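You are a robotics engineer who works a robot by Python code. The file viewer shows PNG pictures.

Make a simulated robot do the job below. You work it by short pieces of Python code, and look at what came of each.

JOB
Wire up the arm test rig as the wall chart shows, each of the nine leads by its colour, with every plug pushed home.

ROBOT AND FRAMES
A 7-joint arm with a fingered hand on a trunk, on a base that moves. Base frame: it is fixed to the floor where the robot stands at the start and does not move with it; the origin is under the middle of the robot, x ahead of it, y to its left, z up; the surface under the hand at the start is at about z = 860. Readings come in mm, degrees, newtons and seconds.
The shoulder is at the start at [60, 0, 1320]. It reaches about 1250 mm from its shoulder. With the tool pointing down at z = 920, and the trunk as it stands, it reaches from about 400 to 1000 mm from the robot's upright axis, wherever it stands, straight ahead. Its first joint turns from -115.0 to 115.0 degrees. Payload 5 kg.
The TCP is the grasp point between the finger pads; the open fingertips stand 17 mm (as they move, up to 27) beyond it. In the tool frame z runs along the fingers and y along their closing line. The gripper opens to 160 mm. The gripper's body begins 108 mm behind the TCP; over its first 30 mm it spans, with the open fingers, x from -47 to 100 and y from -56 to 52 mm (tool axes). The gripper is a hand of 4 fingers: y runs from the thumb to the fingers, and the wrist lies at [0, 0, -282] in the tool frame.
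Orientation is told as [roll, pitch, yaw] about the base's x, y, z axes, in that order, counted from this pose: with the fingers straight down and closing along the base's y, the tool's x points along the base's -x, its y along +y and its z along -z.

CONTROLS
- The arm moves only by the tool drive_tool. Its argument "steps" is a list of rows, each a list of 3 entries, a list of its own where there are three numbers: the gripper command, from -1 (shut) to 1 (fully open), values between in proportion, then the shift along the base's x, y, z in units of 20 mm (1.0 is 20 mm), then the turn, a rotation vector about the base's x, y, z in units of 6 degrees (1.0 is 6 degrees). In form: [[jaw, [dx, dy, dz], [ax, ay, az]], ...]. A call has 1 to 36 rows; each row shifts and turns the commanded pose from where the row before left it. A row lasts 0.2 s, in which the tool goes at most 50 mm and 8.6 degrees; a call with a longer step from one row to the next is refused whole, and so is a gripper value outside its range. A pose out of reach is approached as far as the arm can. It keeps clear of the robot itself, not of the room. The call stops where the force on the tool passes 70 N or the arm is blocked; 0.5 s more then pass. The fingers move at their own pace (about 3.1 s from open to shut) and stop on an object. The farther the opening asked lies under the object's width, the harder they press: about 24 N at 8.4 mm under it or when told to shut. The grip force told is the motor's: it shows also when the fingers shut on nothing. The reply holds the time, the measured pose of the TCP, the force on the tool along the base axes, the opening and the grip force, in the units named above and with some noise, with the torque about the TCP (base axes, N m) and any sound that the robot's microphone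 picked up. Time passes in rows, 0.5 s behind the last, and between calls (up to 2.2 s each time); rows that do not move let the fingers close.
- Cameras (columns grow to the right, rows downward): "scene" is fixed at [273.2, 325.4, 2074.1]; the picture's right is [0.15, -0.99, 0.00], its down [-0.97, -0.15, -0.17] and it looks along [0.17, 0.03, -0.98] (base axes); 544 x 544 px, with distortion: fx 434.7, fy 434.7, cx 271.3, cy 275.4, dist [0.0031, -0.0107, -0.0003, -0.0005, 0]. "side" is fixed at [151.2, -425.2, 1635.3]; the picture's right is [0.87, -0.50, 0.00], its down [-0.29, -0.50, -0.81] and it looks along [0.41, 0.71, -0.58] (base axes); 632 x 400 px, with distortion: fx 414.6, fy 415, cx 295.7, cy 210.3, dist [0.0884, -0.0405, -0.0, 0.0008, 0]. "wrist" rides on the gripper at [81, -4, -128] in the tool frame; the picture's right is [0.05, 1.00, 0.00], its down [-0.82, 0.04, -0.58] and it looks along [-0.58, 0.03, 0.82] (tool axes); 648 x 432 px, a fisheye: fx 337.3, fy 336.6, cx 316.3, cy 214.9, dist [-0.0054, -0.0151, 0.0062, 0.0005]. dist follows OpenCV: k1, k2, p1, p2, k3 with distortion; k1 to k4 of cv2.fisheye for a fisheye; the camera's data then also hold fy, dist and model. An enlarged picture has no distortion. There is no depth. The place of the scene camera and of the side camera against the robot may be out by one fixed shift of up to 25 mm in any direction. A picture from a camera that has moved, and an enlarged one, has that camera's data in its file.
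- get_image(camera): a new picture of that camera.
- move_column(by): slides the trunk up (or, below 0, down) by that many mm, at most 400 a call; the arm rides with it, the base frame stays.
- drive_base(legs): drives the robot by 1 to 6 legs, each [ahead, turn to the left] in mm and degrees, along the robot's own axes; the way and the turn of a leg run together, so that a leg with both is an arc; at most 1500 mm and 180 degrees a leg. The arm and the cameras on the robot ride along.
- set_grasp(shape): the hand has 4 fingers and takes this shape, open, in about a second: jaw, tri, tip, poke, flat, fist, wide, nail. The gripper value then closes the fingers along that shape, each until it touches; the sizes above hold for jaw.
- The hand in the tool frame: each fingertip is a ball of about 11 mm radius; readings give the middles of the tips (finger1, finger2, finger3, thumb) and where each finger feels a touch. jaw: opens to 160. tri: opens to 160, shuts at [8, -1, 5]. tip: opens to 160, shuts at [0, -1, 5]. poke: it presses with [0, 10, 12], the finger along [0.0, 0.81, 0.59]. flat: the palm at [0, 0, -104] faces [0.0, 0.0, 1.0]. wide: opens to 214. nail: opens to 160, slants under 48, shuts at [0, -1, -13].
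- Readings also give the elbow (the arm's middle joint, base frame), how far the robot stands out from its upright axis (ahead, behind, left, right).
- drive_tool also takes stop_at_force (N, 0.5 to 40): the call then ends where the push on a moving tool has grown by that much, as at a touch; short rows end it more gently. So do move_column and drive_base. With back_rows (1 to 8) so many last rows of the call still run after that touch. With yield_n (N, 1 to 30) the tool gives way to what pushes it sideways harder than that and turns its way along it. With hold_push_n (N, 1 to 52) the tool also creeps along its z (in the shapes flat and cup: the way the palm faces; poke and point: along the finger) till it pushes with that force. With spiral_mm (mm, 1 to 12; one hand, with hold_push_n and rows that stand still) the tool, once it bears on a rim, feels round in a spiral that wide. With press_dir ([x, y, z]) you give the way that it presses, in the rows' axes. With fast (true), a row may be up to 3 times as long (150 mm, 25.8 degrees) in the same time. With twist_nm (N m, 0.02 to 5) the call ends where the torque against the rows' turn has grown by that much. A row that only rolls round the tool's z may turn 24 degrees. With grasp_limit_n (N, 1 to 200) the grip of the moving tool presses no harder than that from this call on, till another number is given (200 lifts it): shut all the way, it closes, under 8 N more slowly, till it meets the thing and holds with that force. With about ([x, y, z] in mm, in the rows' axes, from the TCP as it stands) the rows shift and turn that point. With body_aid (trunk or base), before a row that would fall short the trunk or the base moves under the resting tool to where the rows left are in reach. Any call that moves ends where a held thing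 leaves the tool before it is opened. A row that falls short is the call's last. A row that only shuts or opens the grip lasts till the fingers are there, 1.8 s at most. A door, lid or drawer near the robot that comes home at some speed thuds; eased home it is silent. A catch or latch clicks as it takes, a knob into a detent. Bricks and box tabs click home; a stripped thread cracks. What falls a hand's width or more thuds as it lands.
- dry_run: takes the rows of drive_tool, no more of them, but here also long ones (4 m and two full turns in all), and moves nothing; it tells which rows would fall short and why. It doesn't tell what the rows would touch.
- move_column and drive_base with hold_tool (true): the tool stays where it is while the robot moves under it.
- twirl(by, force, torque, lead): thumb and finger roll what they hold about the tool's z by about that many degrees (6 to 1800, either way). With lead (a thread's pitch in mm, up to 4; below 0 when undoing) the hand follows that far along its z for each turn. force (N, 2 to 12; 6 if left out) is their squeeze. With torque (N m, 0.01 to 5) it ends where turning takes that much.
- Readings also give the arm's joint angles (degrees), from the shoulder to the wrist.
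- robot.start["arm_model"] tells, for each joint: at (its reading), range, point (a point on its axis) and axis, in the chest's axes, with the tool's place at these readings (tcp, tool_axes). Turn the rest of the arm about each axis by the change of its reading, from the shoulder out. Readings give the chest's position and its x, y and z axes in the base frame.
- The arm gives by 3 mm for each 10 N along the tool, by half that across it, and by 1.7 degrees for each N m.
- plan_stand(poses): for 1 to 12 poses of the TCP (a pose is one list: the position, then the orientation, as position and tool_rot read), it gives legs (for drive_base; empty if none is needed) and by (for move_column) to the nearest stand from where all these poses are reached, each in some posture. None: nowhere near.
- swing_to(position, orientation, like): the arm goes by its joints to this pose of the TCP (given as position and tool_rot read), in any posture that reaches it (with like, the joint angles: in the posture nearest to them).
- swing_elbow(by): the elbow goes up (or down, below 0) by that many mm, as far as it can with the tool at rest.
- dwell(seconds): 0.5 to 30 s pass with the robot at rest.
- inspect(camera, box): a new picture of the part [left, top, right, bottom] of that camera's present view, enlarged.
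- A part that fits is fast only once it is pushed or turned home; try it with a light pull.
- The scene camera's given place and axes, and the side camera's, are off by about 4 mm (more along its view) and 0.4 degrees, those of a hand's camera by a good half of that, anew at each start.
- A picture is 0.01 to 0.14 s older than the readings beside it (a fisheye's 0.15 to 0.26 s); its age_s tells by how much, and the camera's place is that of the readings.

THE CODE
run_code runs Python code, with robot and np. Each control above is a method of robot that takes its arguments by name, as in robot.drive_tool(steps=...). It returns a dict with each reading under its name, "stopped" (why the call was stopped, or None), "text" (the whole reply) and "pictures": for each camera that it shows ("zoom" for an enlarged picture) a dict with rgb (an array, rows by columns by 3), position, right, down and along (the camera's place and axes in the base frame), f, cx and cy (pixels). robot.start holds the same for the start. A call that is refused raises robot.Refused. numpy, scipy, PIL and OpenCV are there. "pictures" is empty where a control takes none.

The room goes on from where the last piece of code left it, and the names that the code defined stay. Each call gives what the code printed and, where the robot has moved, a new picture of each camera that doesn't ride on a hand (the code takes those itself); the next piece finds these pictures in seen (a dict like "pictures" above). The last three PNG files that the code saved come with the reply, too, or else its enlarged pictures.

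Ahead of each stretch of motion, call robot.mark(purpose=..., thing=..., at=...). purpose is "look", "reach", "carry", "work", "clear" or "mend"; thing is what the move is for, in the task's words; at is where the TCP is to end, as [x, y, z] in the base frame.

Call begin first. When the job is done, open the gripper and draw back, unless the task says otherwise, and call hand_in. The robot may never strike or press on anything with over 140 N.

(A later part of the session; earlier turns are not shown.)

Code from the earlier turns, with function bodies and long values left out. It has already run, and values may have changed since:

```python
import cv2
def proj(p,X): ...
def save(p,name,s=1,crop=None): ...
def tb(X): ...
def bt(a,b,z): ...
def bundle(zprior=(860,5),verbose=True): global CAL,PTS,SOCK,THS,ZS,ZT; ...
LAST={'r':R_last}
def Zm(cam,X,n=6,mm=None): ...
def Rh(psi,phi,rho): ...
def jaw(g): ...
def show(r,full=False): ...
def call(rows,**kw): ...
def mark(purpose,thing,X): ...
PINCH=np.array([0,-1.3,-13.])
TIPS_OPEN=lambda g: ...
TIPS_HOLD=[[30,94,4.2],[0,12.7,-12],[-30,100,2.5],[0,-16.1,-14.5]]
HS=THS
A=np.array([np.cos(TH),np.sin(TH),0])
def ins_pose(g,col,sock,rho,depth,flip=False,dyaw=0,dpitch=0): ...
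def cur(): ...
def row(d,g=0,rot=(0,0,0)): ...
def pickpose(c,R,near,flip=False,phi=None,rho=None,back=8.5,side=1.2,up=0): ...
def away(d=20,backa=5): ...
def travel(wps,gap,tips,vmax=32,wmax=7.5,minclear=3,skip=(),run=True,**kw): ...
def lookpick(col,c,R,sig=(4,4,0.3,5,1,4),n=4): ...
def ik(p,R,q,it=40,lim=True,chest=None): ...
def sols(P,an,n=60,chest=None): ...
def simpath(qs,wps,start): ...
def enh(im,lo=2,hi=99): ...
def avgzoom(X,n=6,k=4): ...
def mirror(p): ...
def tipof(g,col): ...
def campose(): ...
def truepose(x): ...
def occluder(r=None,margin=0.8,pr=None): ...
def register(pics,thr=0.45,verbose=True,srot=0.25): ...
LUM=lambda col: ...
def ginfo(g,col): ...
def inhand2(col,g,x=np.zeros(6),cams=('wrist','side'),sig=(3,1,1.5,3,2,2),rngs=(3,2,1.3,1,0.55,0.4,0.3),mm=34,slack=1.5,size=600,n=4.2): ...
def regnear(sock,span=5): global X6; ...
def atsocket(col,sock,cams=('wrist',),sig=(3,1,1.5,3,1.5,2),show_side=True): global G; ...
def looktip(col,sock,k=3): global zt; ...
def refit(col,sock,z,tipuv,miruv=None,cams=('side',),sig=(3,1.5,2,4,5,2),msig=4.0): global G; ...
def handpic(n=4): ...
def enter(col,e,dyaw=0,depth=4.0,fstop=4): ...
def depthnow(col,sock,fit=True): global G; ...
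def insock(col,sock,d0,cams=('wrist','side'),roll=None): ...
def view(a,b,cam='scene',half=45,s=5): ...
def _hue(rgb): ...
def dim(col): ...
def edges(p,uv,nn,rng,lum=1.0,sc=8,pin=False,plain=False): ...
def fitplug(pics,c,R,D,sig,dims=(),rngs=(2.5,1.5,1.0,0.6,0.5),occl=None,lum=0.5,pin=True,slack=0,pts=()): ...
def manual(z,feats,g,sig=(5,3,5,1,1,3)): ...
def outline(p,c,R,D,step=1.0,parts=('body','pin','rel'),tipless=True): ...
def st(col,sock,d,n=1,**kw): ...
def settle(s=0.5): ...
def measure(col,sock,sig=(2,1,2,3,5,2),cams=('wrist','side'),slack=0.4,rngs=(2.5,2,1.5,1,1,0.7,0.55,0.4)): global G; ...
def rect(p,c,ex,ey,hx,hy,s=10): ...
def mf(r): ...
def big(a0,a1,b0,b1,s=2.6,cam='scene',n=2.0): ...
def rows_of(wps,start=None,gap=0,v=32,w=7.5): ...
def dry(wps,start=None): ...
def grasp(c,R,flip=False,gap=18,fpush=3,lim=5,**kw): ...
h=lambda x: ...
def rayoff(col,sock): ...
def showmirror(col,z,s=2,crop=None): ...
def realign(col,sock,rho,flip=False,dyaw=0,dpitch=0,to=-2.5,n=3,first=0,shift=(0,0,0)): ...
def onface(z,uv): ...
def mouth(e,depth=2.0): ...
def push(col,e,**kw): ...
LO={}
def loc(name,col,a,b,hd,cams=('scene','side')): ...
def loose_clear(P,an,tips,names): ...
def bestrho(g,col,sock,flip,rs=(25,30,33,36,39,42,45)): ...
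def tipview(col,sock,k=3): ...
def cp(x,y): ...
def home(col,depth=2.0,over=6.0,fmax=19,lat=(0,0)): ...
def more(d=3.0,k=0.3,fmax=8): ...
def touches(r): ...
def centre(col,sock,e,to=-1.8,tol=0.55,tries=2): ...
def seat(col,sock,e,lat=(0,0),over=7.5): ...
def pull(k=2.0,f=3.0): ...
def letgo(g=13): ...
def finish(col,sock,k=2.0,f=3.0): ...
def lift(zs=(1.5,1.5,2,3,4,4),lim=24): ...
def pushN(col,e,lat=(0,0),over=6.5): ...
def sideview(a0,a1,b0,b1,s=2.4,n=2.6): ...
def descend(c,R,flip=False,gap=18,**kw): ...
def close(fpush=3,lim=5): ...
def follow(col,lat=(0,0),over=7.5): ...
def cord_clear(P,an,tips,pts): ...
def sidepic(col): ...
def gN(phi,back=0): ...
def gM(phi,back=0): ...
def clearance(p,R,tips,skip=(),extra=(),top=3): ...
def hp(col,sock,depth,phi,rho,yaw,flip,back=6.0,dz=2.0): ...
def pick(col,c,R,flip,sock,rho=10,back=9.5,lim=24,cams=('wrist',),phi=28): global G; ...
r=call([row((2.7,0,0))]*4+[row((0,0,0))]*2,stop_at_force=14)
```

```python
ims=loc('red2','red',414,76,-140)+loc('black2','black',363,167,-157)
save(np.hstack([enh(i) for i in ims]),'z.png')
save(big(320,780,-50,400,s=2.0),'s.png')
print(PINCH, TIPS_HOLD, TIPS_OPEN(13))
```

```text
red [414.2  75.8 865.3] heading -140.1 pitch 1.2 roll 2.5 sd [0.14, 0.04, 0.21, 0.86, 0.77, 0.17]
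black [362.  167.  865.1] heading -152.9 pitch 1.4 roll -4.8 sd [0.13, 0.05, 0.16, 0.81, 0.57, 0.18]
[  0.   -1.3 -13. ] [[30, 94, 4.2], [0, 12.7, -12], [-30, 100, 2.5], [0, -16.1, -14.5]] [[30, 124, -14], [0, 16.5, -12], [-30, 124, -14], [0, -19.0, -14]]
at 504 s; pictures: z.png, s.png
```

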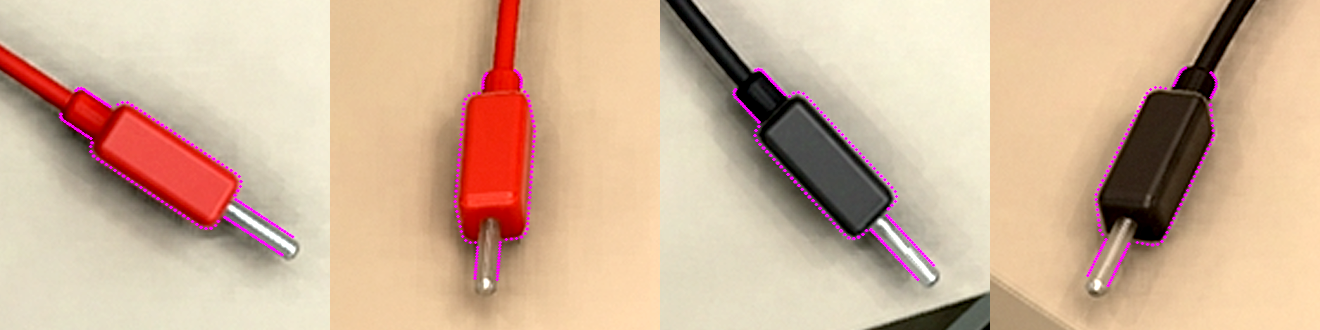

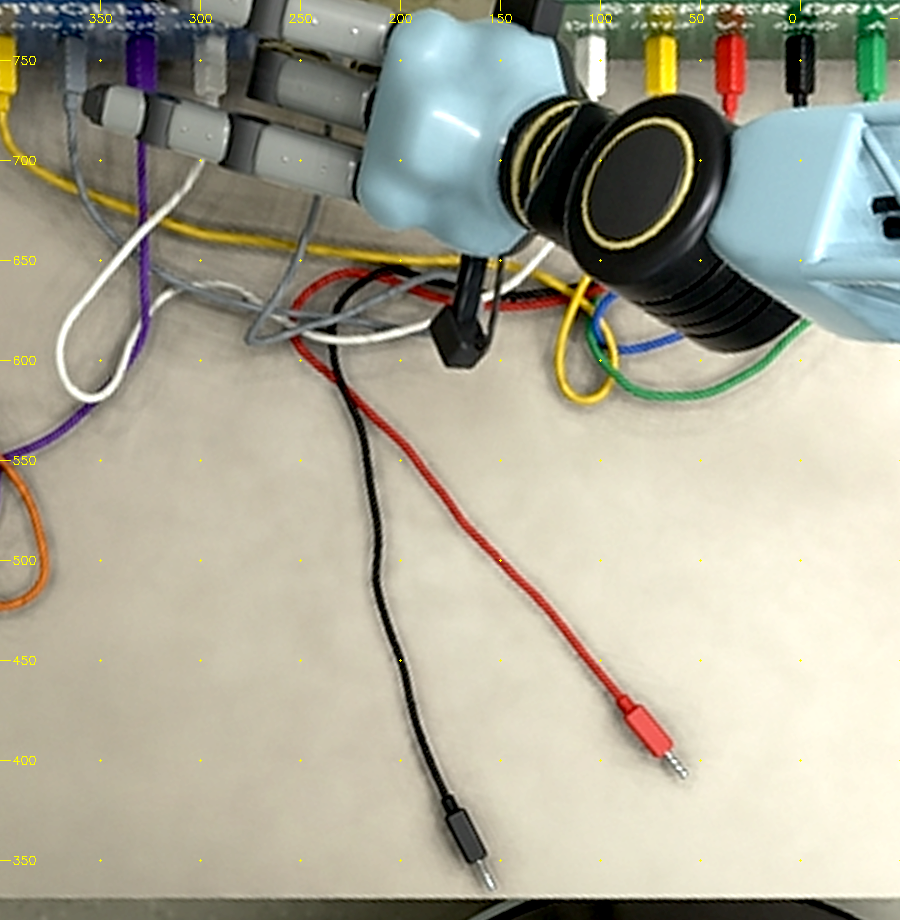

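```python
for phi in (28,32,36,40,44):
    for rho in (40,43,46,49):
        out=[]
        for yaw,d in ((0,0),(0,8),(0,17),(3,17)):
            p,R=hp('red','S_12V',d,phi,rho,yaw,False); c=clearance(p,R,TIPS_HOLD,skip=('S_12V',),top=2); out.append([(x[0],x[1],x[2]) for x in c] if d>10 else c[0])
        print(phi,rho,out)
c,R=LO['red2']
for phi,rho in ((28,10),(30,11),(34,12),(38,12)):
    for dy in (-7,0,7):
        Pk,ak=pickpose(c,R,245,False,phi=phi,rho=rho,back=9.5); ak[0]+=dy
        Rr=Rh(*ak); p=Pk-Rr@PINCH
        print(phi,rho,dy,loose_clear(Pk,ak,TIPS_OPEN(18),['black2']),loose_clear(Pk,ak,TIPS_HOLD,['black2']),clearance(p,Rr,TIPS_HOLD,top=2),clearance(p,Rr,TIPS_OPEN(18),top=2), tb(p+Rr@np.array(TIPS_HOLD[2],float)))
```

```text
28 40 [(4.3, 'S_5Vr', 'thm'), (-2.9, 'S_5Vr', 'thm'), [(-10.4, 'S_5Vr', 'thm'), (-5.4, 'S_5V', 'thm')], [(-7.6, 'S_5Vr', 'thm'), (-2.4, 'S_5V', 'thm')]]
28 43 [(5.4, 'S_5Vr', 'thm'), (-1.4, 'S_5Vr', 'thm'), [(-7.7, 'S_5Vr', 'thm'), (-4.3, 'S_5V', 'thm')], [(-5.5, 'S_5Vr', 'thm'), (-1.3, 'S_5V', 'thm')]]
28 46 [(6.9, 'S_5Vr', 'thm'), (0.6, 'S_5Vr', 'thm'), [(-4.5, 'S_5Vr', 'thm'), (-2.6, 'S_5V', 'thm')], [(-2.9, 'supply', 'f1m'), (-2.8, 'S_5Vr', 'thm')]]
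28 49 [(8.7, 'S_5Vr', 'thm'), (3.0, 'S_5Vr', 'thm'), [(-3.7, 'supply', 'f1m'), (-1.1, 'S_5Vr', 'thm')], [(-5.0, 'supply', 'f1m'), (0.2, 'S_5Vr', 'thm')]]
32 40 [(6.7, 'S_5Vr', 'thm'), (-0.3, 'S_5Vr', 'thm'), [(-7.8, 'S_5Vr', 'thm'), (-3.0, 'S_5V', 'thm')], [(-4.8, 'S_5Vr', 'thm'), (0.0, 'S_5V', 'thm')]]
32 43 [(7.9, 'S_5Vr', 'thm'), (1.2, 'S_5Vr', 'thm'), [(-5.2, 'S_5Vr', 'thm'), (-1.6, 'S_5V', 'thm')], [(-2.9, 'S_5Vr', 'thm'), (1.1, 'supply', 'f1m')]]
32 46 [(9.4, 'S_5Vr', 'thm'), (3.2, 'S_5Vr', 'thm'), [(-2.4, 'S_5Vr', 'thm'), (-0.0, 'S_5V', 'thm')], [(-1.3, 'supply', 'f1m'), (-0.3, 'S_5Vr', 'thm')]]
32 49 [(8.8, 'table', 'thp'), (4.6, 'supply', 'f1m'), [(-2.1, 'supply', 'f1m'), (0.8, 'S_5Vr', 'thm')], [(-3.5, 'supply', 'f1m'), (2.5, 'S_5Vr', 'thm')]]
36 40 [(9.1, 'S_5Vr', 'thm'), (2.3, 'S_5Vr', 'thm'), [(-5.0, 'S_5Vr', 'thm'), (-0.6, 'S_5V', 'thm')], [(-2.0, 'S_5Vr', 'thm'), (2.4, 'S_5V', 'thm')]]
36 43 [(10.3, 'S_5Vr', 'thm'), (3.8, 'S_5Vr', 'thm'), [(-2.7, 'S_5Vr', 'thm'), (0.8, 'S_5V', 'thm')], [(-0.1, 'S_5Vr', 'thm'), (3.0, 'supply', 'f1m')]]
36 46 [(11.4, 'table', 'thp'), (5.7, 'S_5Vr', 'thm'), [(0.1, 'S_5Vr', 'thm'), (1.9, 'supply', 'f1m')], [(0.4, 'supply', 'f1m'), (2.2, 'S_5Vr', 'thm')]]
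36 49 [(7.5, 'table', 'thp'), (6.1, 'supply', 'f1m'), [(-0.7, 'supply', 'f1m'), (3.1, 'S_5Vr', 'thm')], [(-2.1, 'supply', 'f1m'), (4.9, 'S_5Vr', 'thm')]]
40 40 [(11.3, 'S_5Vr', 'thm'), (4.8, 'S_5Vr', 'thm'), [(-2.2, 'S_5Vr', 'thm'), (1.8, 'S_5V', 'thm')], [(0.8, 'S_5Vr', 'thm'), (4.6, 'S_5V', 'thm')]]
40 43 [(12.6, 'S_5Vr', 'thm'), (6.4, 'S_5Vr', 'thm'), [(-0.0, 'S_5Vr', 'thm'), (3.2, 'S_5V', 'thm')], [(2.6, 'S_5Vr', 'thm'), (4.9, 'supply', 'f1m')]]
40 46 [(9.8, 'table', 'thp'), (8.3, 'S_5Vr', 'thm'), [(2.6, 'S_5Vr', 'thm'), (3.5, 'supply', 'f1m')], [(2.0, 'supply', 'f1m'), (4.9, 'S_5Vr', 'thm')]]
40 49 [(6.0, 'table', 'thp'), (6.0, 'table', 'thp'), [(0.7, 'supply', 'f1m'), (5.4, 'S_5Vr', 'thm')], [(-0.7, 'supply', 'f1m'), (6.0, 'table', 'thp')]]
44 40 [(13.5, 'S_5Vr', 'thm'), (7.2, 'S_5Vr', 'thm'), [(0.6, 'S_5Vr', 'thm'), (4.2, 'S_5V', 'thm')], [(3.4, 'S_5Vr', 'thm'), (6.8, 'S_5V', 'thm')]]
44 43 [(11.9, 'table', 'thp'), (8.9, 'S_5Vr', 'thm'), [(2.7, 'S_5Vr', 'thm'), (5.6, 'S_5V', 'thm')], [(5.3, 'S_5Vr', 'thm'), (6.6, 'supply', 'f1m')]]
44 46 [(8.2, 'table', 'thp'), (8.2, 'table', 'thp'), [(5.1, 'supply', 'f1m'), (5.2, 'S_5Vr', 'thm')], [(3.6, 'supply', 'f1m'), (7.6, 'S_5Vr', 'thm')]]
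44 49 [(4.5, 'table', 'thp'), (4.5, 'table', 'thp'), [(2.2, 'supply', 'f1m'), (4.5, 'table', 'thp')], [(0.7, 'supply', 'f1m'), (4.5, 'table', 'thp')]]
28 10 -7 [(15.9, 'black2', 'f3d')] [(-9.5, 'black2', 'f3d')] [(-4.3, 'table', 'f3d'), (171.9, 'D_DIRr', 'back')] [(0.9, 'table', 'thd'), (171.9, 'D_DIRr', 'back')] [381.7 179.2 865.8]
28 10 0 [(11.4, 'black2', 'f3d')] [(-14.2, 'black2', 'f3d')] [(-4.3, 'table', 'f3d'), (181.0, 'D_DIRr', 'back')] [(0.9, 'table', 'thd'), (181.0, 'D_DIRr', 'back')] [370.  173.5 865.8]
28 10 7 [(10.6, 'black2', 'f3d')] [(-15.6, 'black2', 'f3d')] [(-4.3, 'table', 'f3d'), (188.9, 'D_DIRr', 'palm')] [(0.9, 'table', 'thd'), (188.9, 'D_DIRr', 'palm')] [359.1 166.5 865.8]
30 11 -7 [(16.6, 'black2', 'f3d')] [(-10.5, 'black2', 'f3d')] [(-3.1, 'table', 'f3d'), (167.0, 'D_DIRr', 'back')] [(0.5, 'table', 'thd'), (167.0, 'D_DIRr', 'back')] [380.7 178.9 867. ]
30 11 0 [(12.2, 'black2', 'f3d')] [(-14.1, 'black2', 'f3d')] [(-3.1, 'table', 'f3d'), (176.5, 'D_DIRr', 'back')] [(0.5, 'table', 'thd'), (176.5, 'D_DIRr', 'back')] [369.1 173.1 867. ]
30 11 7 [(11.4, 'black2', 'f3d')] [(-14.8, 'black2', 'f3d')] [(-3.1, 'table', 'f3d'), (184.0, 'supply', 'wrist')] [(0.5, 'table', 'thd'), (184.0, 'supply', 'wrist')] [358.2 165.9 867. ]
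34 12 -7 [(16.3, 'black2', 'f3d')] [(-11.2, 'black2', 'f3d')] [(-2.4, 'table', 'f3d'), (155.6, 'supply', 'wrist')] [(0.1, 'table', 'thd'), (155.6, 'supply', 'wrist')] [378.8 178.1 867.6]
34 12 0 [(12.2, 'black2', 'f3d')] [(-14.0, 'black2', 'f3d')] [(-2.4, 'table', 'f3d'), (160.4, 'supply', 'wrist')] [(0.1, 'table', 'thd'), (160.4, 'supply', 'wrist')] [367.3 172.1 867.6]
34 12 7 [(11.4, 'black2', 'f3d')] [(-14.2, 'black2', 'f3d')] [(-2.4, 'table', 'f3d'), (168.0, 'supply', 'wrist')] [(0.1, 'table', 'thd'), (168.0, 'supply', 'wrist')] [356.6 164.7 867.6]
38 12 -7 [(14.9, 'black2', 'f3d')] [(-11.5, 'black2', 'f3d')] [(-3.5, 'table', 'f3d'), (139.0, 'supply', 'wrist')] [(0.1, 'table', 'thd'), (139.0, 'supply', 'wrist')] [376.9 177.2 866.6]
38 12 0 [(10.7, 'black2', 'f3d')] [(-14.5, 'black2', 'f3d')] [(-3.5, 'table', 'f3d'), (145.7, 'supply', 'wrist')] [(0.1, 'table', 'thd'), (145.7, 'supply', 'wrist')] [365.5 170.9 866.6]
38 12 7 [(9.9, 'black2', 'f3d')] [(-15.2, 'black2', 'f3d')] [(-3.5, 'table', 'f3d'), (154.6, 'supply', 'wrist')] [(0.1, 'table', 'thd'), (154.6, 'supply', 'wrist')] [355.  163.3 866.6]
at 504 s; pictures: none, as the robot has not moved
```

```python
c,R=LO['red2']
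Pk,ak=pickpose(c,R,245,False,phi=40,rho=10,back=12.5); print(tb(Pk),ak, loose_clear(Pk,ak,TIPS_OPEN(18),['black2']),clearance(Pk-Rh(*ak)@PINCH,Rh(*ak),TIPS_OPEN(18)))
P0,a0=cur()
w0=[away(22,8),(bt(620,170,ZT+130),np.array([a0[0]+10,-5,22])),(Pk+[0,0,55],ak-[0,3,0]),(Pk+[0,0,18],ak)]
g=gN(38,1.5); Pi,ai,Ri,pi_=ins_pose(g,'red','S_12V',46,-9); ai[0]+=360; print(tb(Pi),ai)
w1=[(Pk+[0,0,50],ak),(bt(520,110,ZT+125),np.array([315,36,22])),(Pi-40*A+[0,0,35],ai-[3,0,4]),(Pi,ai)]
dry(w0+[(Pk,ak)]+w1+[(Pi+28*A,ai)])
travel(w0,lambda f,q:13+5*min(1,max(0,3*f-0.6)),TIPS_OPEN(18),skip=('S_5V',),run=False)
print(LAST['r']['fingertips'],LAST['r']['joint angles'])
```

```text
[424.6  82.9 875.6] [245.2  40.   10. ] [(8.0, 'black2', 'f3d')] [(0.7, 'table', 'thd'), (141.1, 'supply', 'wrist'), (163.7, 'driver', 'wrist')]
[699.6 173.8 908.3] [385.3  38.   46. ]
10 every row is in reach
fingertips at the last pose, as now bent (base frame): [[638.0, 412.0, 1008.0], [591.0, 456.0, 921.0], [606.0, 369.0, 983.0], [578.0, 480.0, 896.0]]
rows 17 clear [(16.5, 'supply', 'thd', 0), (18.7, 'table', 'thd', 16)]
NOT RUN every row is in reach
[[30.7, 121.0, -11.0], [0.2, 17.2, -10.5], [-29.7, 120.7, -12.0], [-0.1, -20.0, -13.8]] [3.2, 73.4, 46.6, 112.5, 6.6, -16.7, -108.8]
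at 504 s; pictures: scene, side
```

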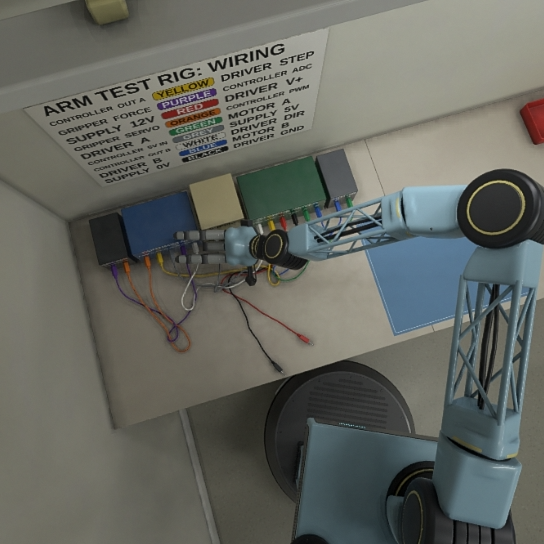

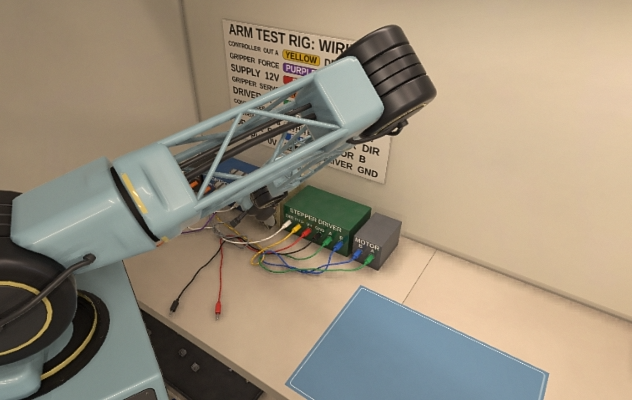

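```python
mark('reach','red plug',Pk)
r=travel(w0,lambda f,q:13+5*min(1,max(0,3*f-0.6)),TIPS_OPEN(18),skip=('S_5V',))
settle()
c3,R3,im=lookpick('red',c,R); save(np.hstack([enh(im)]),'z.png'); print(LAST['r']['fingertips'],tb(LAST['r']['elbow']))
```

```text
rows 17 clear [(16.5, 'supply', 'thd', 0), (18.7, 'table', 'thd', 16)]
t 508.1 pinch(tb) [427.3  82.  893. ] ang [219.7  39.9   9.8] F(tb) [-0.1 -0.  -0.8] gap 16.3 grip 0.1 stop None
    joints allow a turn about the tool's z of: [340.0, -120.0]
   rows 17 err [ 2.7 -0.8 -0.6] [-0.2 -0.1 -0.2] q [-41.3, 58.5, 4.8, 113.0, -12.4, 50.1, -101.8]
wrist fit [412.6  74.7 865.2] heading -140.0 roll -2.2 shift [-1.6 -1.1 -0.1]
[[30.5, 124.4, -15.7], [0.3, 19.4, -11.0], [-30.1, 124.0, -13.7], [-0.2, -21.0, -13.6]] [ 483.9  102.4 1547.2]
at 509 s; pictures: scene, side, z.png
```

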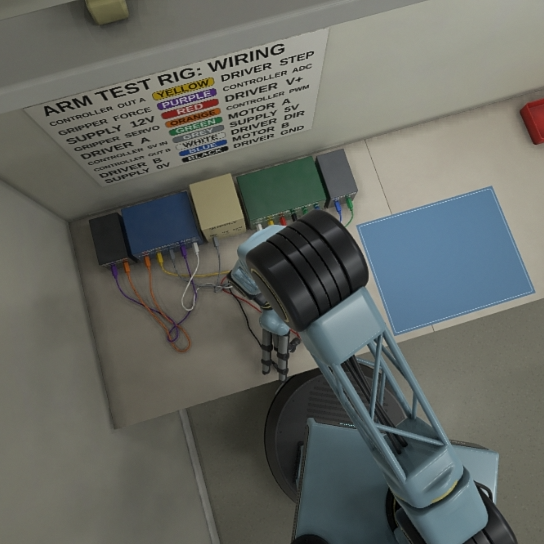

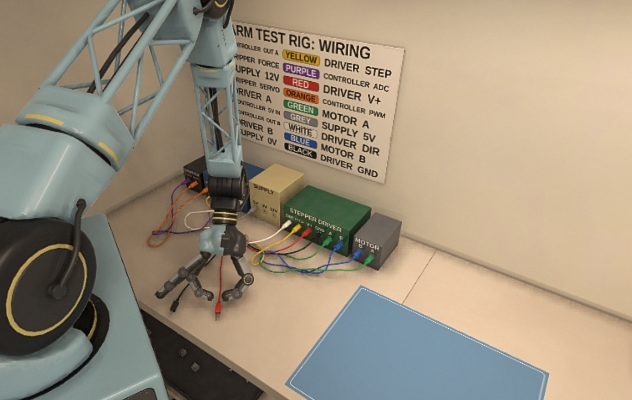

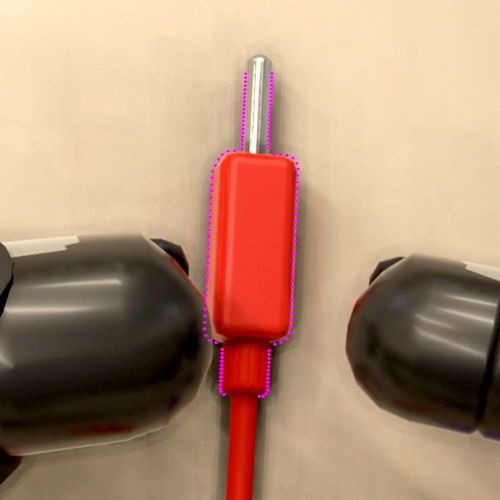

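```python
r=descend(c3,R3,False,rho=10,back=12.5,phi=40); print(r['fingertips'])
if cur()[0][2]-ZT<19:
    r=call([[jaw(2.5),[0,0,0],[0,0,0]]]*2,hold_push_n=3,press_dir=[0,0,-1],grasp_limit_n=5); show(r); print(r['fingertips'])
    z=Zm('side',LO['black2'][0]+bt(25,-40,0),4); save(enh(z['rgb']),'s.png')
```

```text
t 510.7 pinch(tb) [422.3  81.3 876.3] ang [220.   39.9  10. ] F(tb) [ 0.7 -0.7  2.4] gap 16.5 grip 0.1 stop stopped in row 8: the force on the tool changed by as much as was asked; the commanded pose now lies on the row's line, as far along as the tool got
    touch: [-, -, -, [-7.5, -22.1, -3.2]]
    joints allow a turn about the tool's z of: [340.0, -110.0]
    stopped in row 8: the force on the tool changed by as much as was asked; the commanded pose now lies on the row's line, as far along as the tool got
[[30.5, 124.4, -15.7], [0.3, 19.4, -11.0], [-30.1, 124.0, -13.7], [-0.2, -21.0, -13.6]]
t 512.8 pinch(tb) [421.2  81.6 875.6] ang [219.8  40.   10.3] F(tb) [-0.3 -0.4  5.3] gap 6.8 grip 4.7 stop None
    mean force: [0.15, -0.4, 4.12]
    touch: [-, [-2.6, 4.6, -9.2], [-36.0, 106.7, 2.8], [-5.5, -10.1, -5.7]]
    joints allow a turn about the tool's z of: [340.0, -110.0]
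[[30.2, 103.6, 1.1], [0.5, 13.5, -11.6], [-30.4, 108.9, -3.2], [-0.5, -16.9, -14.1]]
at 513 s; pictures: scene, side, s.png
```

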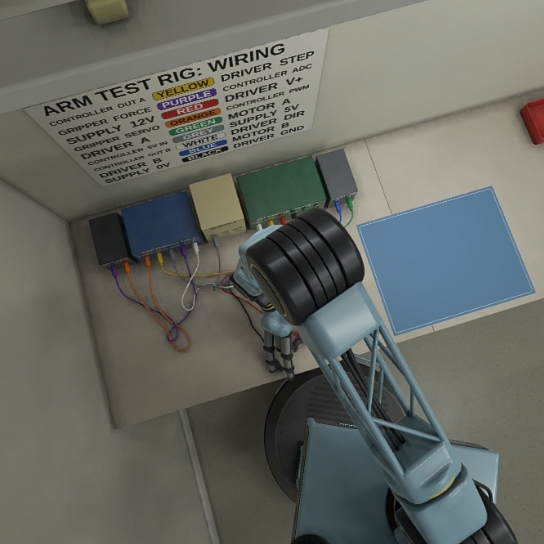

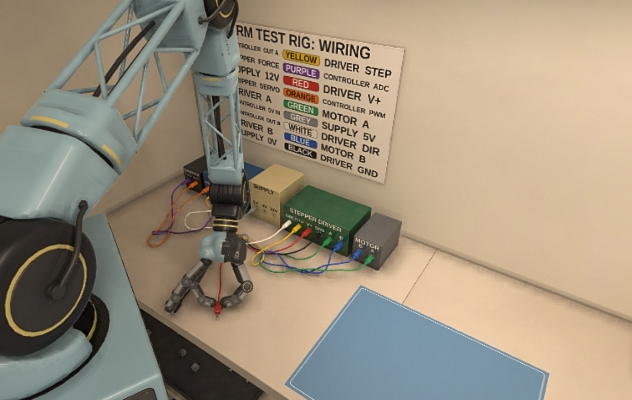

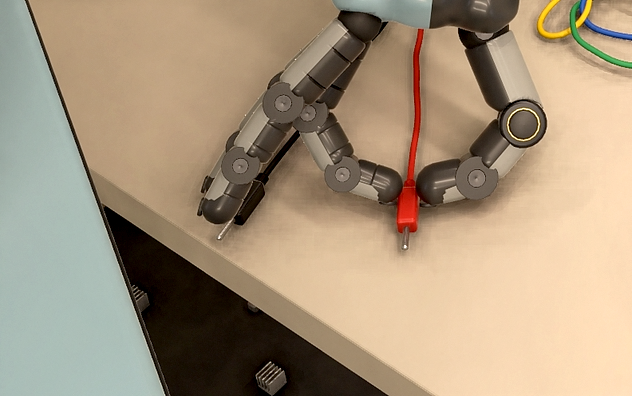

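```python
z1=Zm('side',LO['black2'][0],6); z2=Zm('scene',LO['black2'][0],6); z3=Zm('wrist',c3,4)
def crop(z,X,half,size=450):
    u,v=proj(z,X); k=size/(2*half); M=np.array([[k,0,size/2-k*u],[0,k,size/2-k*v]]); return cv2.warpAffine(enh(z['rgb']),M,(size,size),flags=cv2.INTER_CUBIC)
save(np.hstack([crop(z1,LO['black2'][0],110),crop(z2,LO['black2'][0],110),crop(z3,c3,200)]),'z.png')
```

```text
at 513 s; pictures: z.png
```

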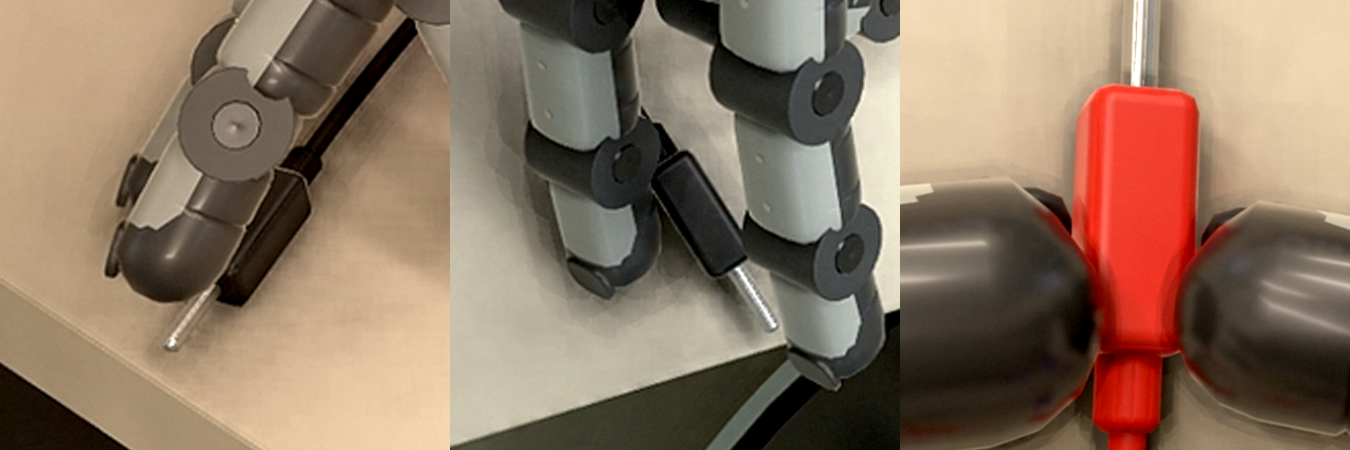

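```python
mark('carry','red plug to supply 12V',SOCK['S_12V']-40*A); r=lift(lim=24)
settle()
G,ims,_=inhand2('red',gN(38,1.5),cams=('wrist','side'),sig=(3,1,1.5,3,5,2),size=480); save(np.hstack([enh(i) for i in ims]),'s.png'); show(LAST['r'])
```

```text
t 514.5 pinch(tb) [421.9  81.3 891.3] ang [219.9  39.9  10.2] F(tb) [-0.3  0.1  0. ] gap 4.0 grip 10.4 stop None
    touch: [-, [-1.9, 5.0, -7.6], -, [-2.7, -7.1, -6.0]]
    joints allow a turn about the tool's z of: [340.0, -110.0]
[[29.8, 92.4, 5.0], [0.0, 11.2, -12.7], [-29.7, 92.9, 5.6], [0.5, -15.7, -14.0]]
in hand: centre [0.9, -1.0, 4.2] tip [23.4, -2.0, 24.0] phi 41.4 delta -2.0 sd [0.11, 0.03, 0.56, 0.61, 2.88, 0.15] off [1.6 0.9 1.5]
t 515.1 pinch(tb) [423.   80.9 891.5] ang [219.9  40.   10.2] F(tb) [ 0.3  0.6 -0.1] gap 4.0 grip 10.8 stop None
    mean force: [0.32, 0.31, -0.51]
    touch: [-, [-2.2, 5.9, -6.5], -, [-2.5, -7.2, -6.0]]
at 515 s; pictures: scene, side, s.png
```

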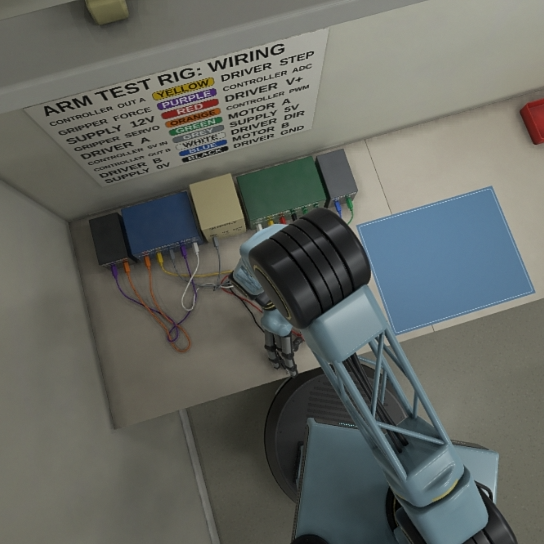

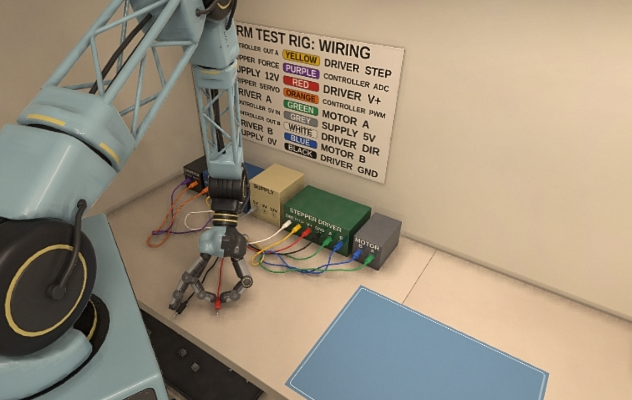

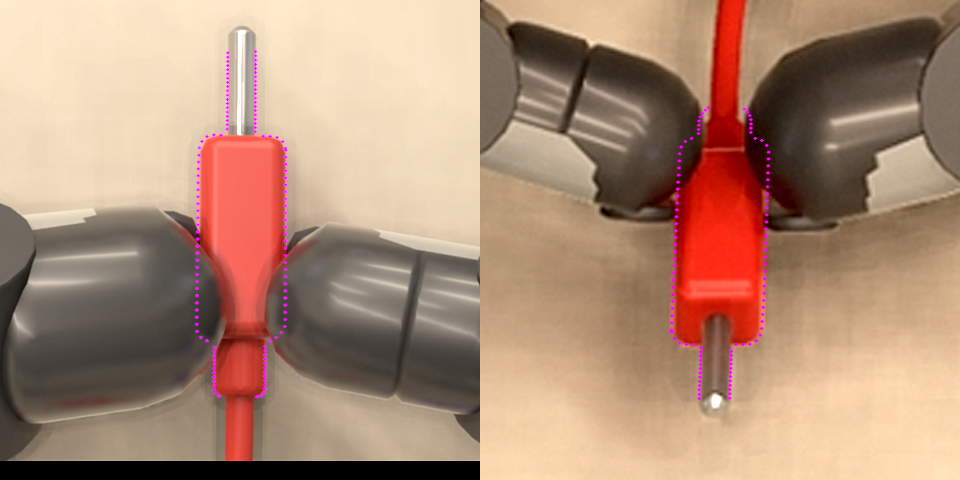

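```python
tips=LAST['r']['fingertips']
for rho in (42,44,46,48):
    for dy in (0,2):
        Ph,ah,Rh_,ph=ins_pose(G,'red','S_12V',rho,17,False,dy); print(rho,dy,np.round(ah-[HS,0,0],1),clearance(ph,Rh_,tips,skip=('S_12V',)),clearance(ph,Rh_,TIPS_OPEN(13),skip=('S_12V',),top=2))
Pi,ai,Ri,pi_=ins_pose(G,'red','S_12V',45,-9); ai[0]+=360; print(tb(Pi),ai)
P0,a0=cur()
w1=[(P0+[0,0,45],a0+[3,0,1]),(bt(520,110,ZT+125),np.array([315,38,22])),(Pi-45*A+[0,0,35],ai-[4,0,4]),(Pi,ai)]
dry(w1+[(Pi+28*A,ai)])
travel(w1,0,tips,skip=('S_12V',),run=False)
```

```text
42 0 [-2.7 43.1 42. ] [(-3.6, 'S_5Vr', 'thm'), (-0.5, 'S_5V', 'thm'), (8.1, 'supply', 'f1m')] [(-2.7, 'S_5Vr', 'thm'), (-0.1, 'S_5V', 'thm')]
42 2 [-0.7 43.1 42. ] [(-1.4, 'S_5Vr', 'thm'), (2.0, 'S_5V', 'thm'), (8.0, 'supply', 'f1m')] [(-0.7, 'S_5Vr', 'thm'), (2.2, 'S_5V', 'thm')]
44 0 [-2.8 43.3 44. ] [(-1.8, 'S_5Vr', 'thm'), (0.7, 'S_5V', 'thm'), (6.1, 'supply', 'f1m')] [(-0.7, 'S_5Vr', 'thm'), (1.2, 'S_5V', 'thm')]
44 2 [-0.8 43.3 44. ] [(0.2, 'S_5Vr', 'thm'), (3.0, 'S_5V', 'thm'), (6.1, 'supply', 'f1m')] [(1.1, 'S_5Vr', 'thm'), (3.4, 'S_5V', 'thm')]
46 0 [-2.9 43.4 46. ] [(0.2, 'S_5Vr', 'thm'), (2.0, 'S_5V', 'thm'), (4.2, 'supply', 'f1m')] [(1.3, 'S_5Vr', 'thm'), (2.7, 'S_5V', 'thm')]
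46 2 [-0.9 43.4 46. ] [(2.0, 'S_5Vr', 'thm'), (4.1, 'supply', 'f1m'), (4.2, 'S_5V', 'thm')] [(2.9, 'S_5Vr', 'thm'), (4.8, 'S_5V', 'thm')]
48 0 [-3.  43.6 48. ] [(2.2, 'S_5Vr', 'thm'), (2.4, 'supply', 'f1m'), (3.4, 'S_5V', 'thm')] [(3.4, 'S_5Vr', 'thm'), (4.2, 'S_5V', 'thm')]
48 2 [-1.  43.6 48. ] [(2.2, 'supply', 'f1m'), (3.8, 'S_5Vr', 'thm'), (5.6, 'S_5V', 'thm')] [(4.9, 'S_5Vr', 'thm'), (6.3, 'S_5V', 'thm')]
[699.3 174.1 908.8] [382.5  43.3  45. ]
6 every row is in reach
fingertips at the last pose, as now bent (base frame): [[638.0, 423.0, 980.0], [587.0, 458.0, 917.0], [609.0, 379.0, 952.0], [578.0, 477.0, 898.0]]
rows 24 clear [(11.7, 'table', 'thp', 23), (16.9, 'table', 'f3d', 0)]
NOT RUN every row is in reach
at 515 s; pictures: scene, side
```

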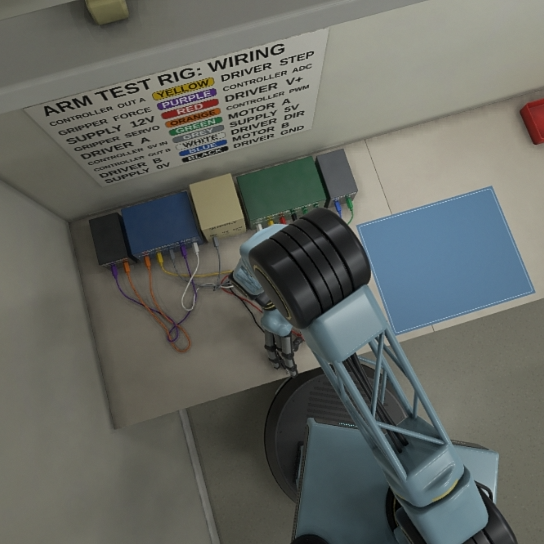

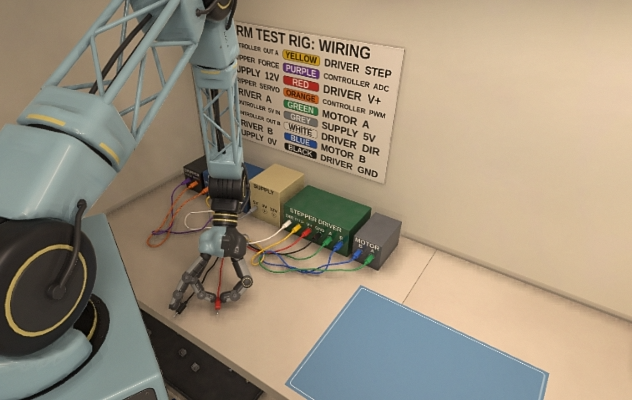

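```python
Pi,ai,Ri,pi_=ins_pose(G,'red','S_12V',47.3,-8,False,1.0); ai[0]+=360
w1=[(P0+[0,0,45],a0+[3,0,1]),(bt(520,110,ZT+125),np.array([315,38,22])),(Pi-45*A+[0,0,40],ai-[4,0,4]),(Pi,ai)]
r=travel(w1,0,tips,skip=('S_12V',))
settle(); show(LAST['r'])
e=measure('red','S_12V',sig=(2,1,2,3,5,2),rngs=(2,1.5,1,1,.7,.55,.4))
```

```text
rows 25 clear [(8.7, 'table', 'thp', 24), (15.7, 'table', 'thp', 23)]
t 520.6 pinch(tb) [696.2 173.9 907.3] ang [358.7  43.3  47.2] F(tb) [-0.6  0.1  1.6] gap 2.2 grip 11.0 stop None
    touch: [-, [-2.9, 4.7, -1.8], -, [-3.3, -7.0, -1.6]]
    joints allow a turn about the tool's z of: [360.0, -10.0]
   rows 25 err [-3.9  0.2 -1.1] [ 0.6 -0.2 -0.1] q [-64.0, 65.0, -2.1, 107.0, -98.2, 56.9, -156.5]
t 521.2 pinch(tb) [696.3 174.  907.4] ang [358.7  43.3  47.2] F(tb) [0.3 0.4 0.1] gap 2.1 grip 10.4 stop None
    mean force: [-0.06, -0.32, 0.57]
    touch: [-, [-3.2, 5.2, -1.9], -, [-2.8, -7.0, -2.3]]
true-minus-cam(tb) [-1.0, 2.72, -2.26] [-0.03, 0.02, 0.02] sd [0.58, 0.32, 0.59] S_0V:0.81/0.1 S_12V:0.83/0.1
in hand: centre [1.8, -0.5, 5.2] tip [27.9, -1.2, 19.8] phi 29.2 delta -1.3 sd [0.06, 0.03, 0.24, 0.6, 0.71, 0.13] off [0.3 0.1 0.4]
tip-socket (a,b,z) [-9.51, 7.78, 2.4] yaw 10.0 pitch 8.5
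at 521 s; pictures: scene, side, z.png
```

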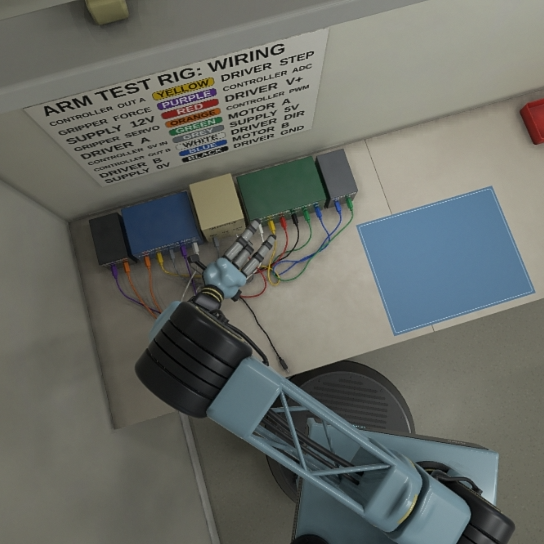

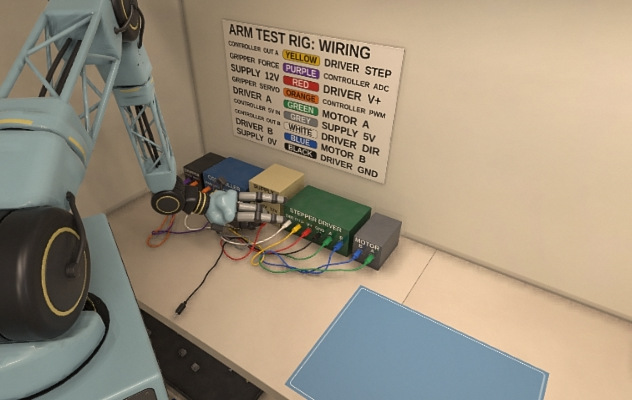

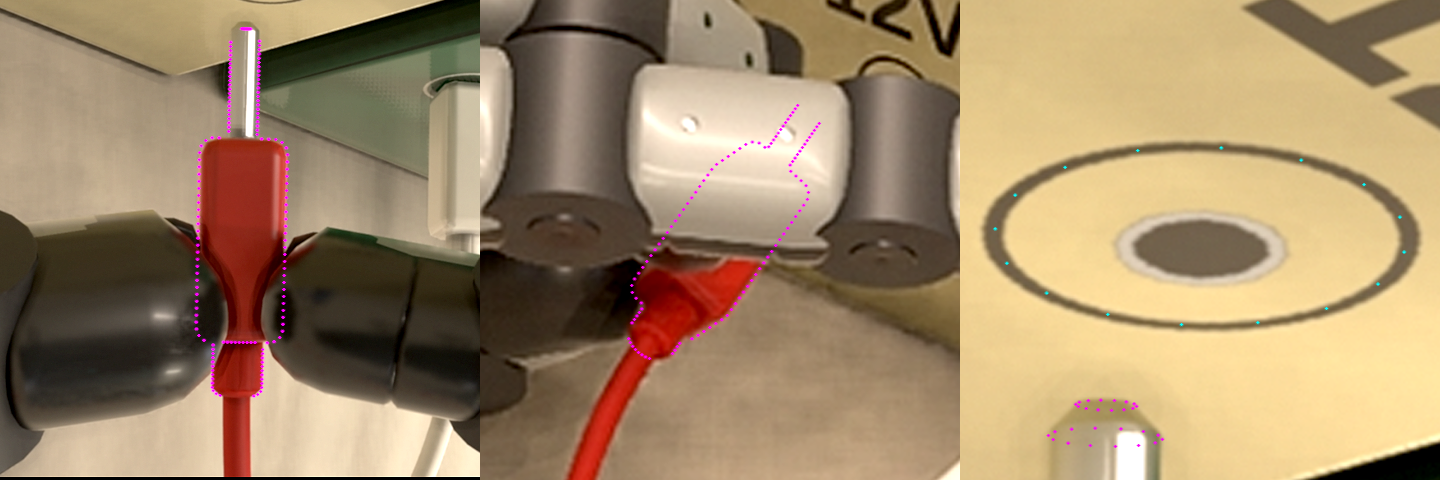

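```python
tips=LAST['r']['fingertips']; print(tips)
res=[]
for rho in np.arange(40,60,1.5):
    for dy in (-2,-1,0,1,2):
        for dp in (-2,-1,0,1,2):
            if np.hypot(dy,dp)>2.3: continue
            Ph,ah,Rh_,ph=ins_pose(G,'red','S_12V',rho,16.3,False,dy,dp); cl=clearance(ph,Rh_,tips,skip=('S_12V',)); res.append((cl[0][0],rho,dy,dp,np.round(ah-[HS,0,0],1).tolist(),cl))
for x in sorted(res,reverse=True)[:6]: print(x)
for x in sorted([q for q in res if q[2]==0 and q[3]==0],reverse=True)[:3]: print(x)
z=Zm('side',SOCK['S_0V']-40*A,4); save(enh(z['rgb']),'s.png',2)
save(enh(robot.get_image(camera='wrist')['pictures']['wrist']['rgb']),'z.png',2)
```

```text
[[30.0, 94.1, 4.9], [-0.4, 12.0, -11.1], [-30.1, 94.5, 4.8], [0.5, -15.7, -14.0]]
(-1.1, np.float64(49.0), 1, 2, [-3.3, 33.8, 49.0], [(-1.1, 'S_5V', 'thm'), (-1.1, 'supply', 'f1m'), (-1.0, 'S_5Vr', 'thm')])
(-1.8, np.float64(50.5), -1, 2, [-5.5, 33.9, 50.5], [(-1.8, 'supply', 'f1m'), (-1.4, 'S_5V', 'thm'), (0.6, 'S_5Vr', 'thm')])
(-1.9, np.float64(50.5), 0, 2, [-4.5, 33.9, 50.5], [(-1.9, 'supply', 'f1m'), (-0.7, 'S_5V', 'thm'), (0.6, 'S_5Vr', 'thm')])
(-2.0, np.float64(50.5), 1, 2, [-3.5, 33.9, 50.5], [(-2.0, 'supply', 'f1m'), (0.2, 'S_5V', 'thm'), (0.8, 'S_5Vr', 'thm')])
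(-2.0, np.float64(49.0), 2, 1, [-1.2, 32.2, 49.0], [(-2.0, 'supply', 'f1m'), (-1.6, 'S_5Vr', 'thm'), (-0.6, 'S_5V', 'thm')])
(-2.0, np.float64(49.0), 1, 1, [-2.2, 32.2, 49.0], [(-2.0, 'supply', 'f1m'), (-1.9, 'S_5Vr', 'thm'), (-1.7, 'S_5V', 'thm')])
(-3.1, np.float64(49.0), 0, 0, [-2.0, 30.7, 49.0], [(-3.1, 'S_5V', 'thm'), (-3.1, 'S_5Vr', 'thm'), (-2.7, 'supply', 'f1m')])
(-3.5, np.float64(50.5), 0, 0, [-2.1, 30.8, 50.5], [(-3.5, 'supply', 'f1m'), (-1.8, 'S_5V', 'thm'), (-1.3, 'S_5Vr', 'thm')])
(-4.3, np.float64(52.0), 0, 0, [-2.1, 30.9, 52.0], [(-4.3, 'supply', 'f1m'), (-0.5, 'S_5V', 'thm'), (0.5, 'S_5Vr', 'thm')])
at 521 s; pictures: s.png, z.png
```

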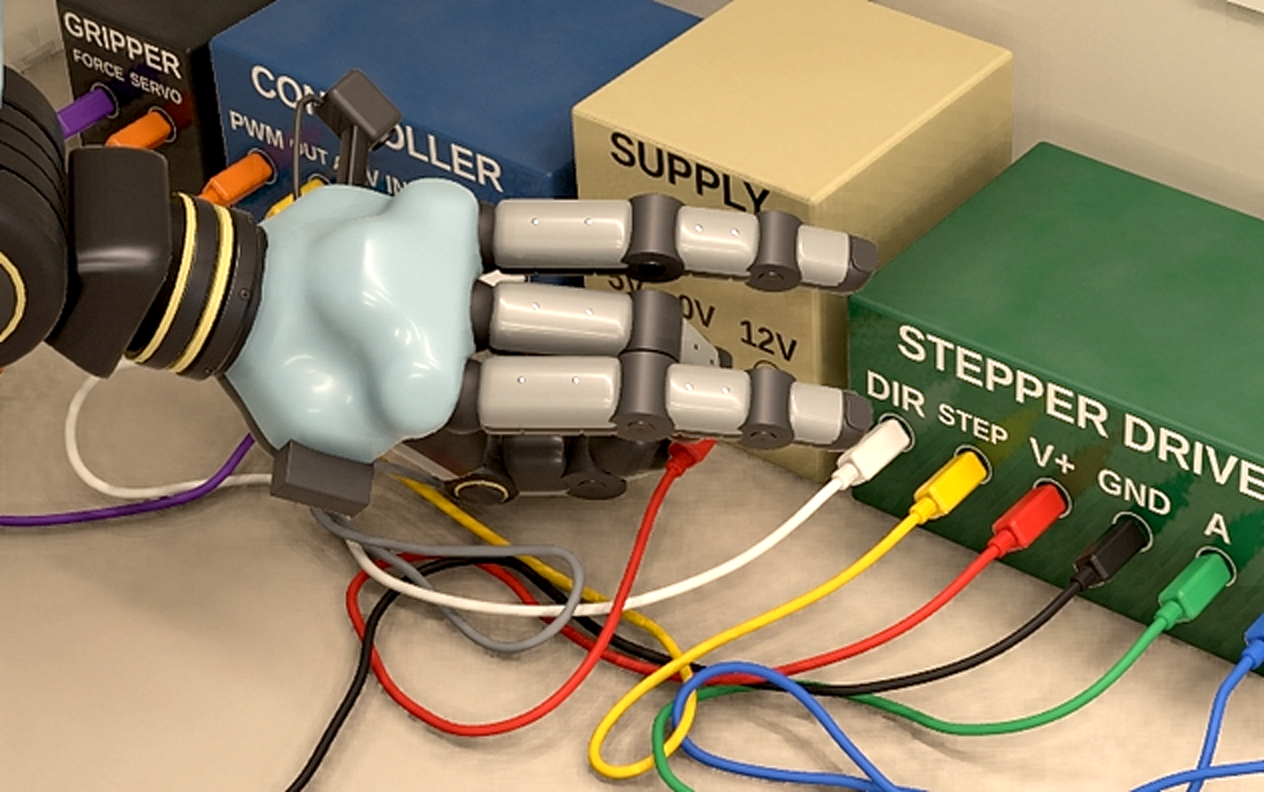

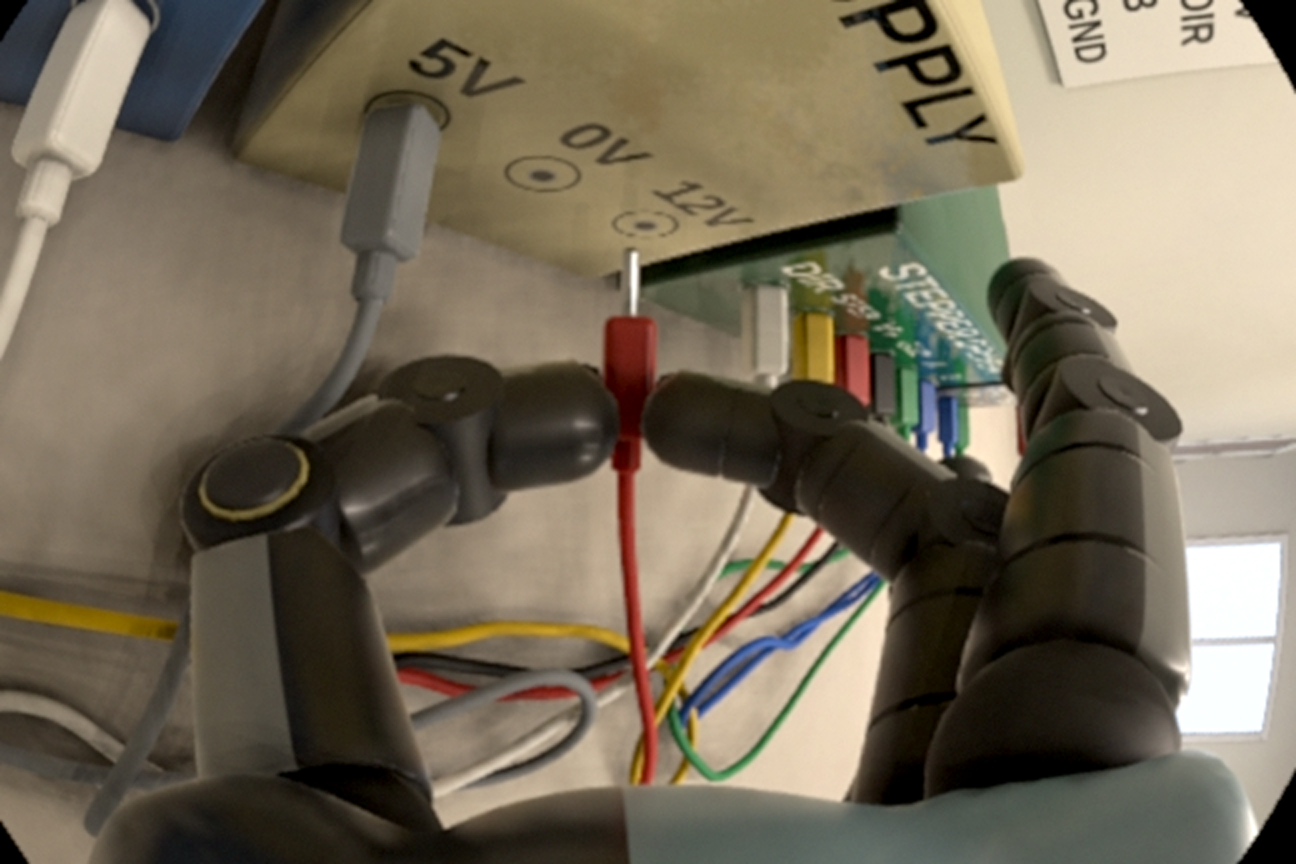

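```python
e=measure('red','S_12V',sig=(1.5,1,1.5,3,4,2),rngs=(1.5,1,1,.7,.55,.4))
for d in (6,8,10,12):
    for rho in (44,46,48):
        Ph,ah,Rh_,ph=ins_pose(G,'red','S_12V',rho,d,False,0.5,0.5); print(d,rho,clearance(ph,Rh_,tips,skip=('S_12V',)),clearance(ph,Rh_,TIPS_OPEN(11),skip=('S_12V',),top=1))
```

```text
true-minus-cam(tb) [-1.0, 2.71, -2.26] [-0.03, 0.02, 0.02] sd [0.58, 0.32, 0.59] S_0V:0.81/0.1 S_12V:0.83/0.1
in hand: centre [2.0, -0.6, 5.0] tip [28.4, -1.3, 19.1] phi 28.1 delta -1.4 sd [0.04, 0.03, 0.22, 0.6, 0.67, 0.11] off [0.2 0.1 0.3]
tip-socket (a,b,z) [-9.62, 8.45, 2.95] yaw 10.9 pitch 9.2
6 44 [(-2.3, 'S_5Vr', 'thm'), (2.8, 'S_5V', 'thm'), (8.8, 'supply', 'f1m')] [(-1.7, 'S_5Vr', 'thm')]
6 46 [(-1.0, 'S_5Vr', 'thm'), (3.6, 'S_5V', 'thm'), (7.4, 'supply', 'f1m')] [(-0.2, 'S_5Vr', 'thm')]
6 48 [(0.6, 'S_5Vr', 'thm'), (4.5, 'S_5V', 'thm'), (6.0, 'supply', 'f1m')] [(1.5, 'S_5Vr', 'thm')]
8 44 [(-3.9, 'S_5Vr', 'thm'), (1.1, 'S_5V', 'thm'), (7.2, 'supply', 'f1m')] [(-3.1, 'S_5Vr', 'thm')]
8 46 [(-2.4, 'S_5Vr', 'thm'), (1.8, 'S_5V', 'thm'), (5.7, 'supply', 'f1m')] [(-1.6, 'S_5Vr', 'thm')]
8 48 [(-0.7, 'S_5Vr', 'thm'), (2.8, 'S_5V', 'thm'), (4.3, 'supply', 'f1m')] [(0.2, 'S_5Vr', 'thm')]
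10 44 [(-5.3, 'S_5Vr', 'thm'), (-0.7, 'S_5V', 'thm'), (5.5, 'supply', 'f1m')] [(-4.6, 'S_5Vr', 'thm')]
10 46 [(-3.7, 'S_5Vr', 'thm'), (0.1, 'S_5V', 'thm'), (4.0, 'supply', 'f1m')] [(-2.8, 'S_5Vr', 'thm')]
10 48 [(-1.9, 'S_5Vr', 'thm'), (1.1, 'S_5V', 'thm'), (2.6, 'supply', 'f1m')] [(-0.9, 'S_5Vr', 'thm')]
12 44 [(-6.8, 'S_5Vr', 'thm'), (-2.5, 'S_5V', 'thm'), (3.8, 'supply', 'f1m')] [(-5.9, 'S_5Vr', 'thm')]
12 46 [(-4.9, 'S_5Vr', 'thm'), (-1.6, 'S_5V', 'thm'), (2.4, 'supply', 'f1m')] [(-3.8, 'S_5Vr', 'thm')]
12 48 [(-2.8, 'S_5Vr', 'thm'), (-0.4, 'S_5V', 'thm'), (1.1, 'supply', 'f1m')] [(-1.7, 'S_5Vr', 'thm')]
at 521 s; pictures: z.png
```

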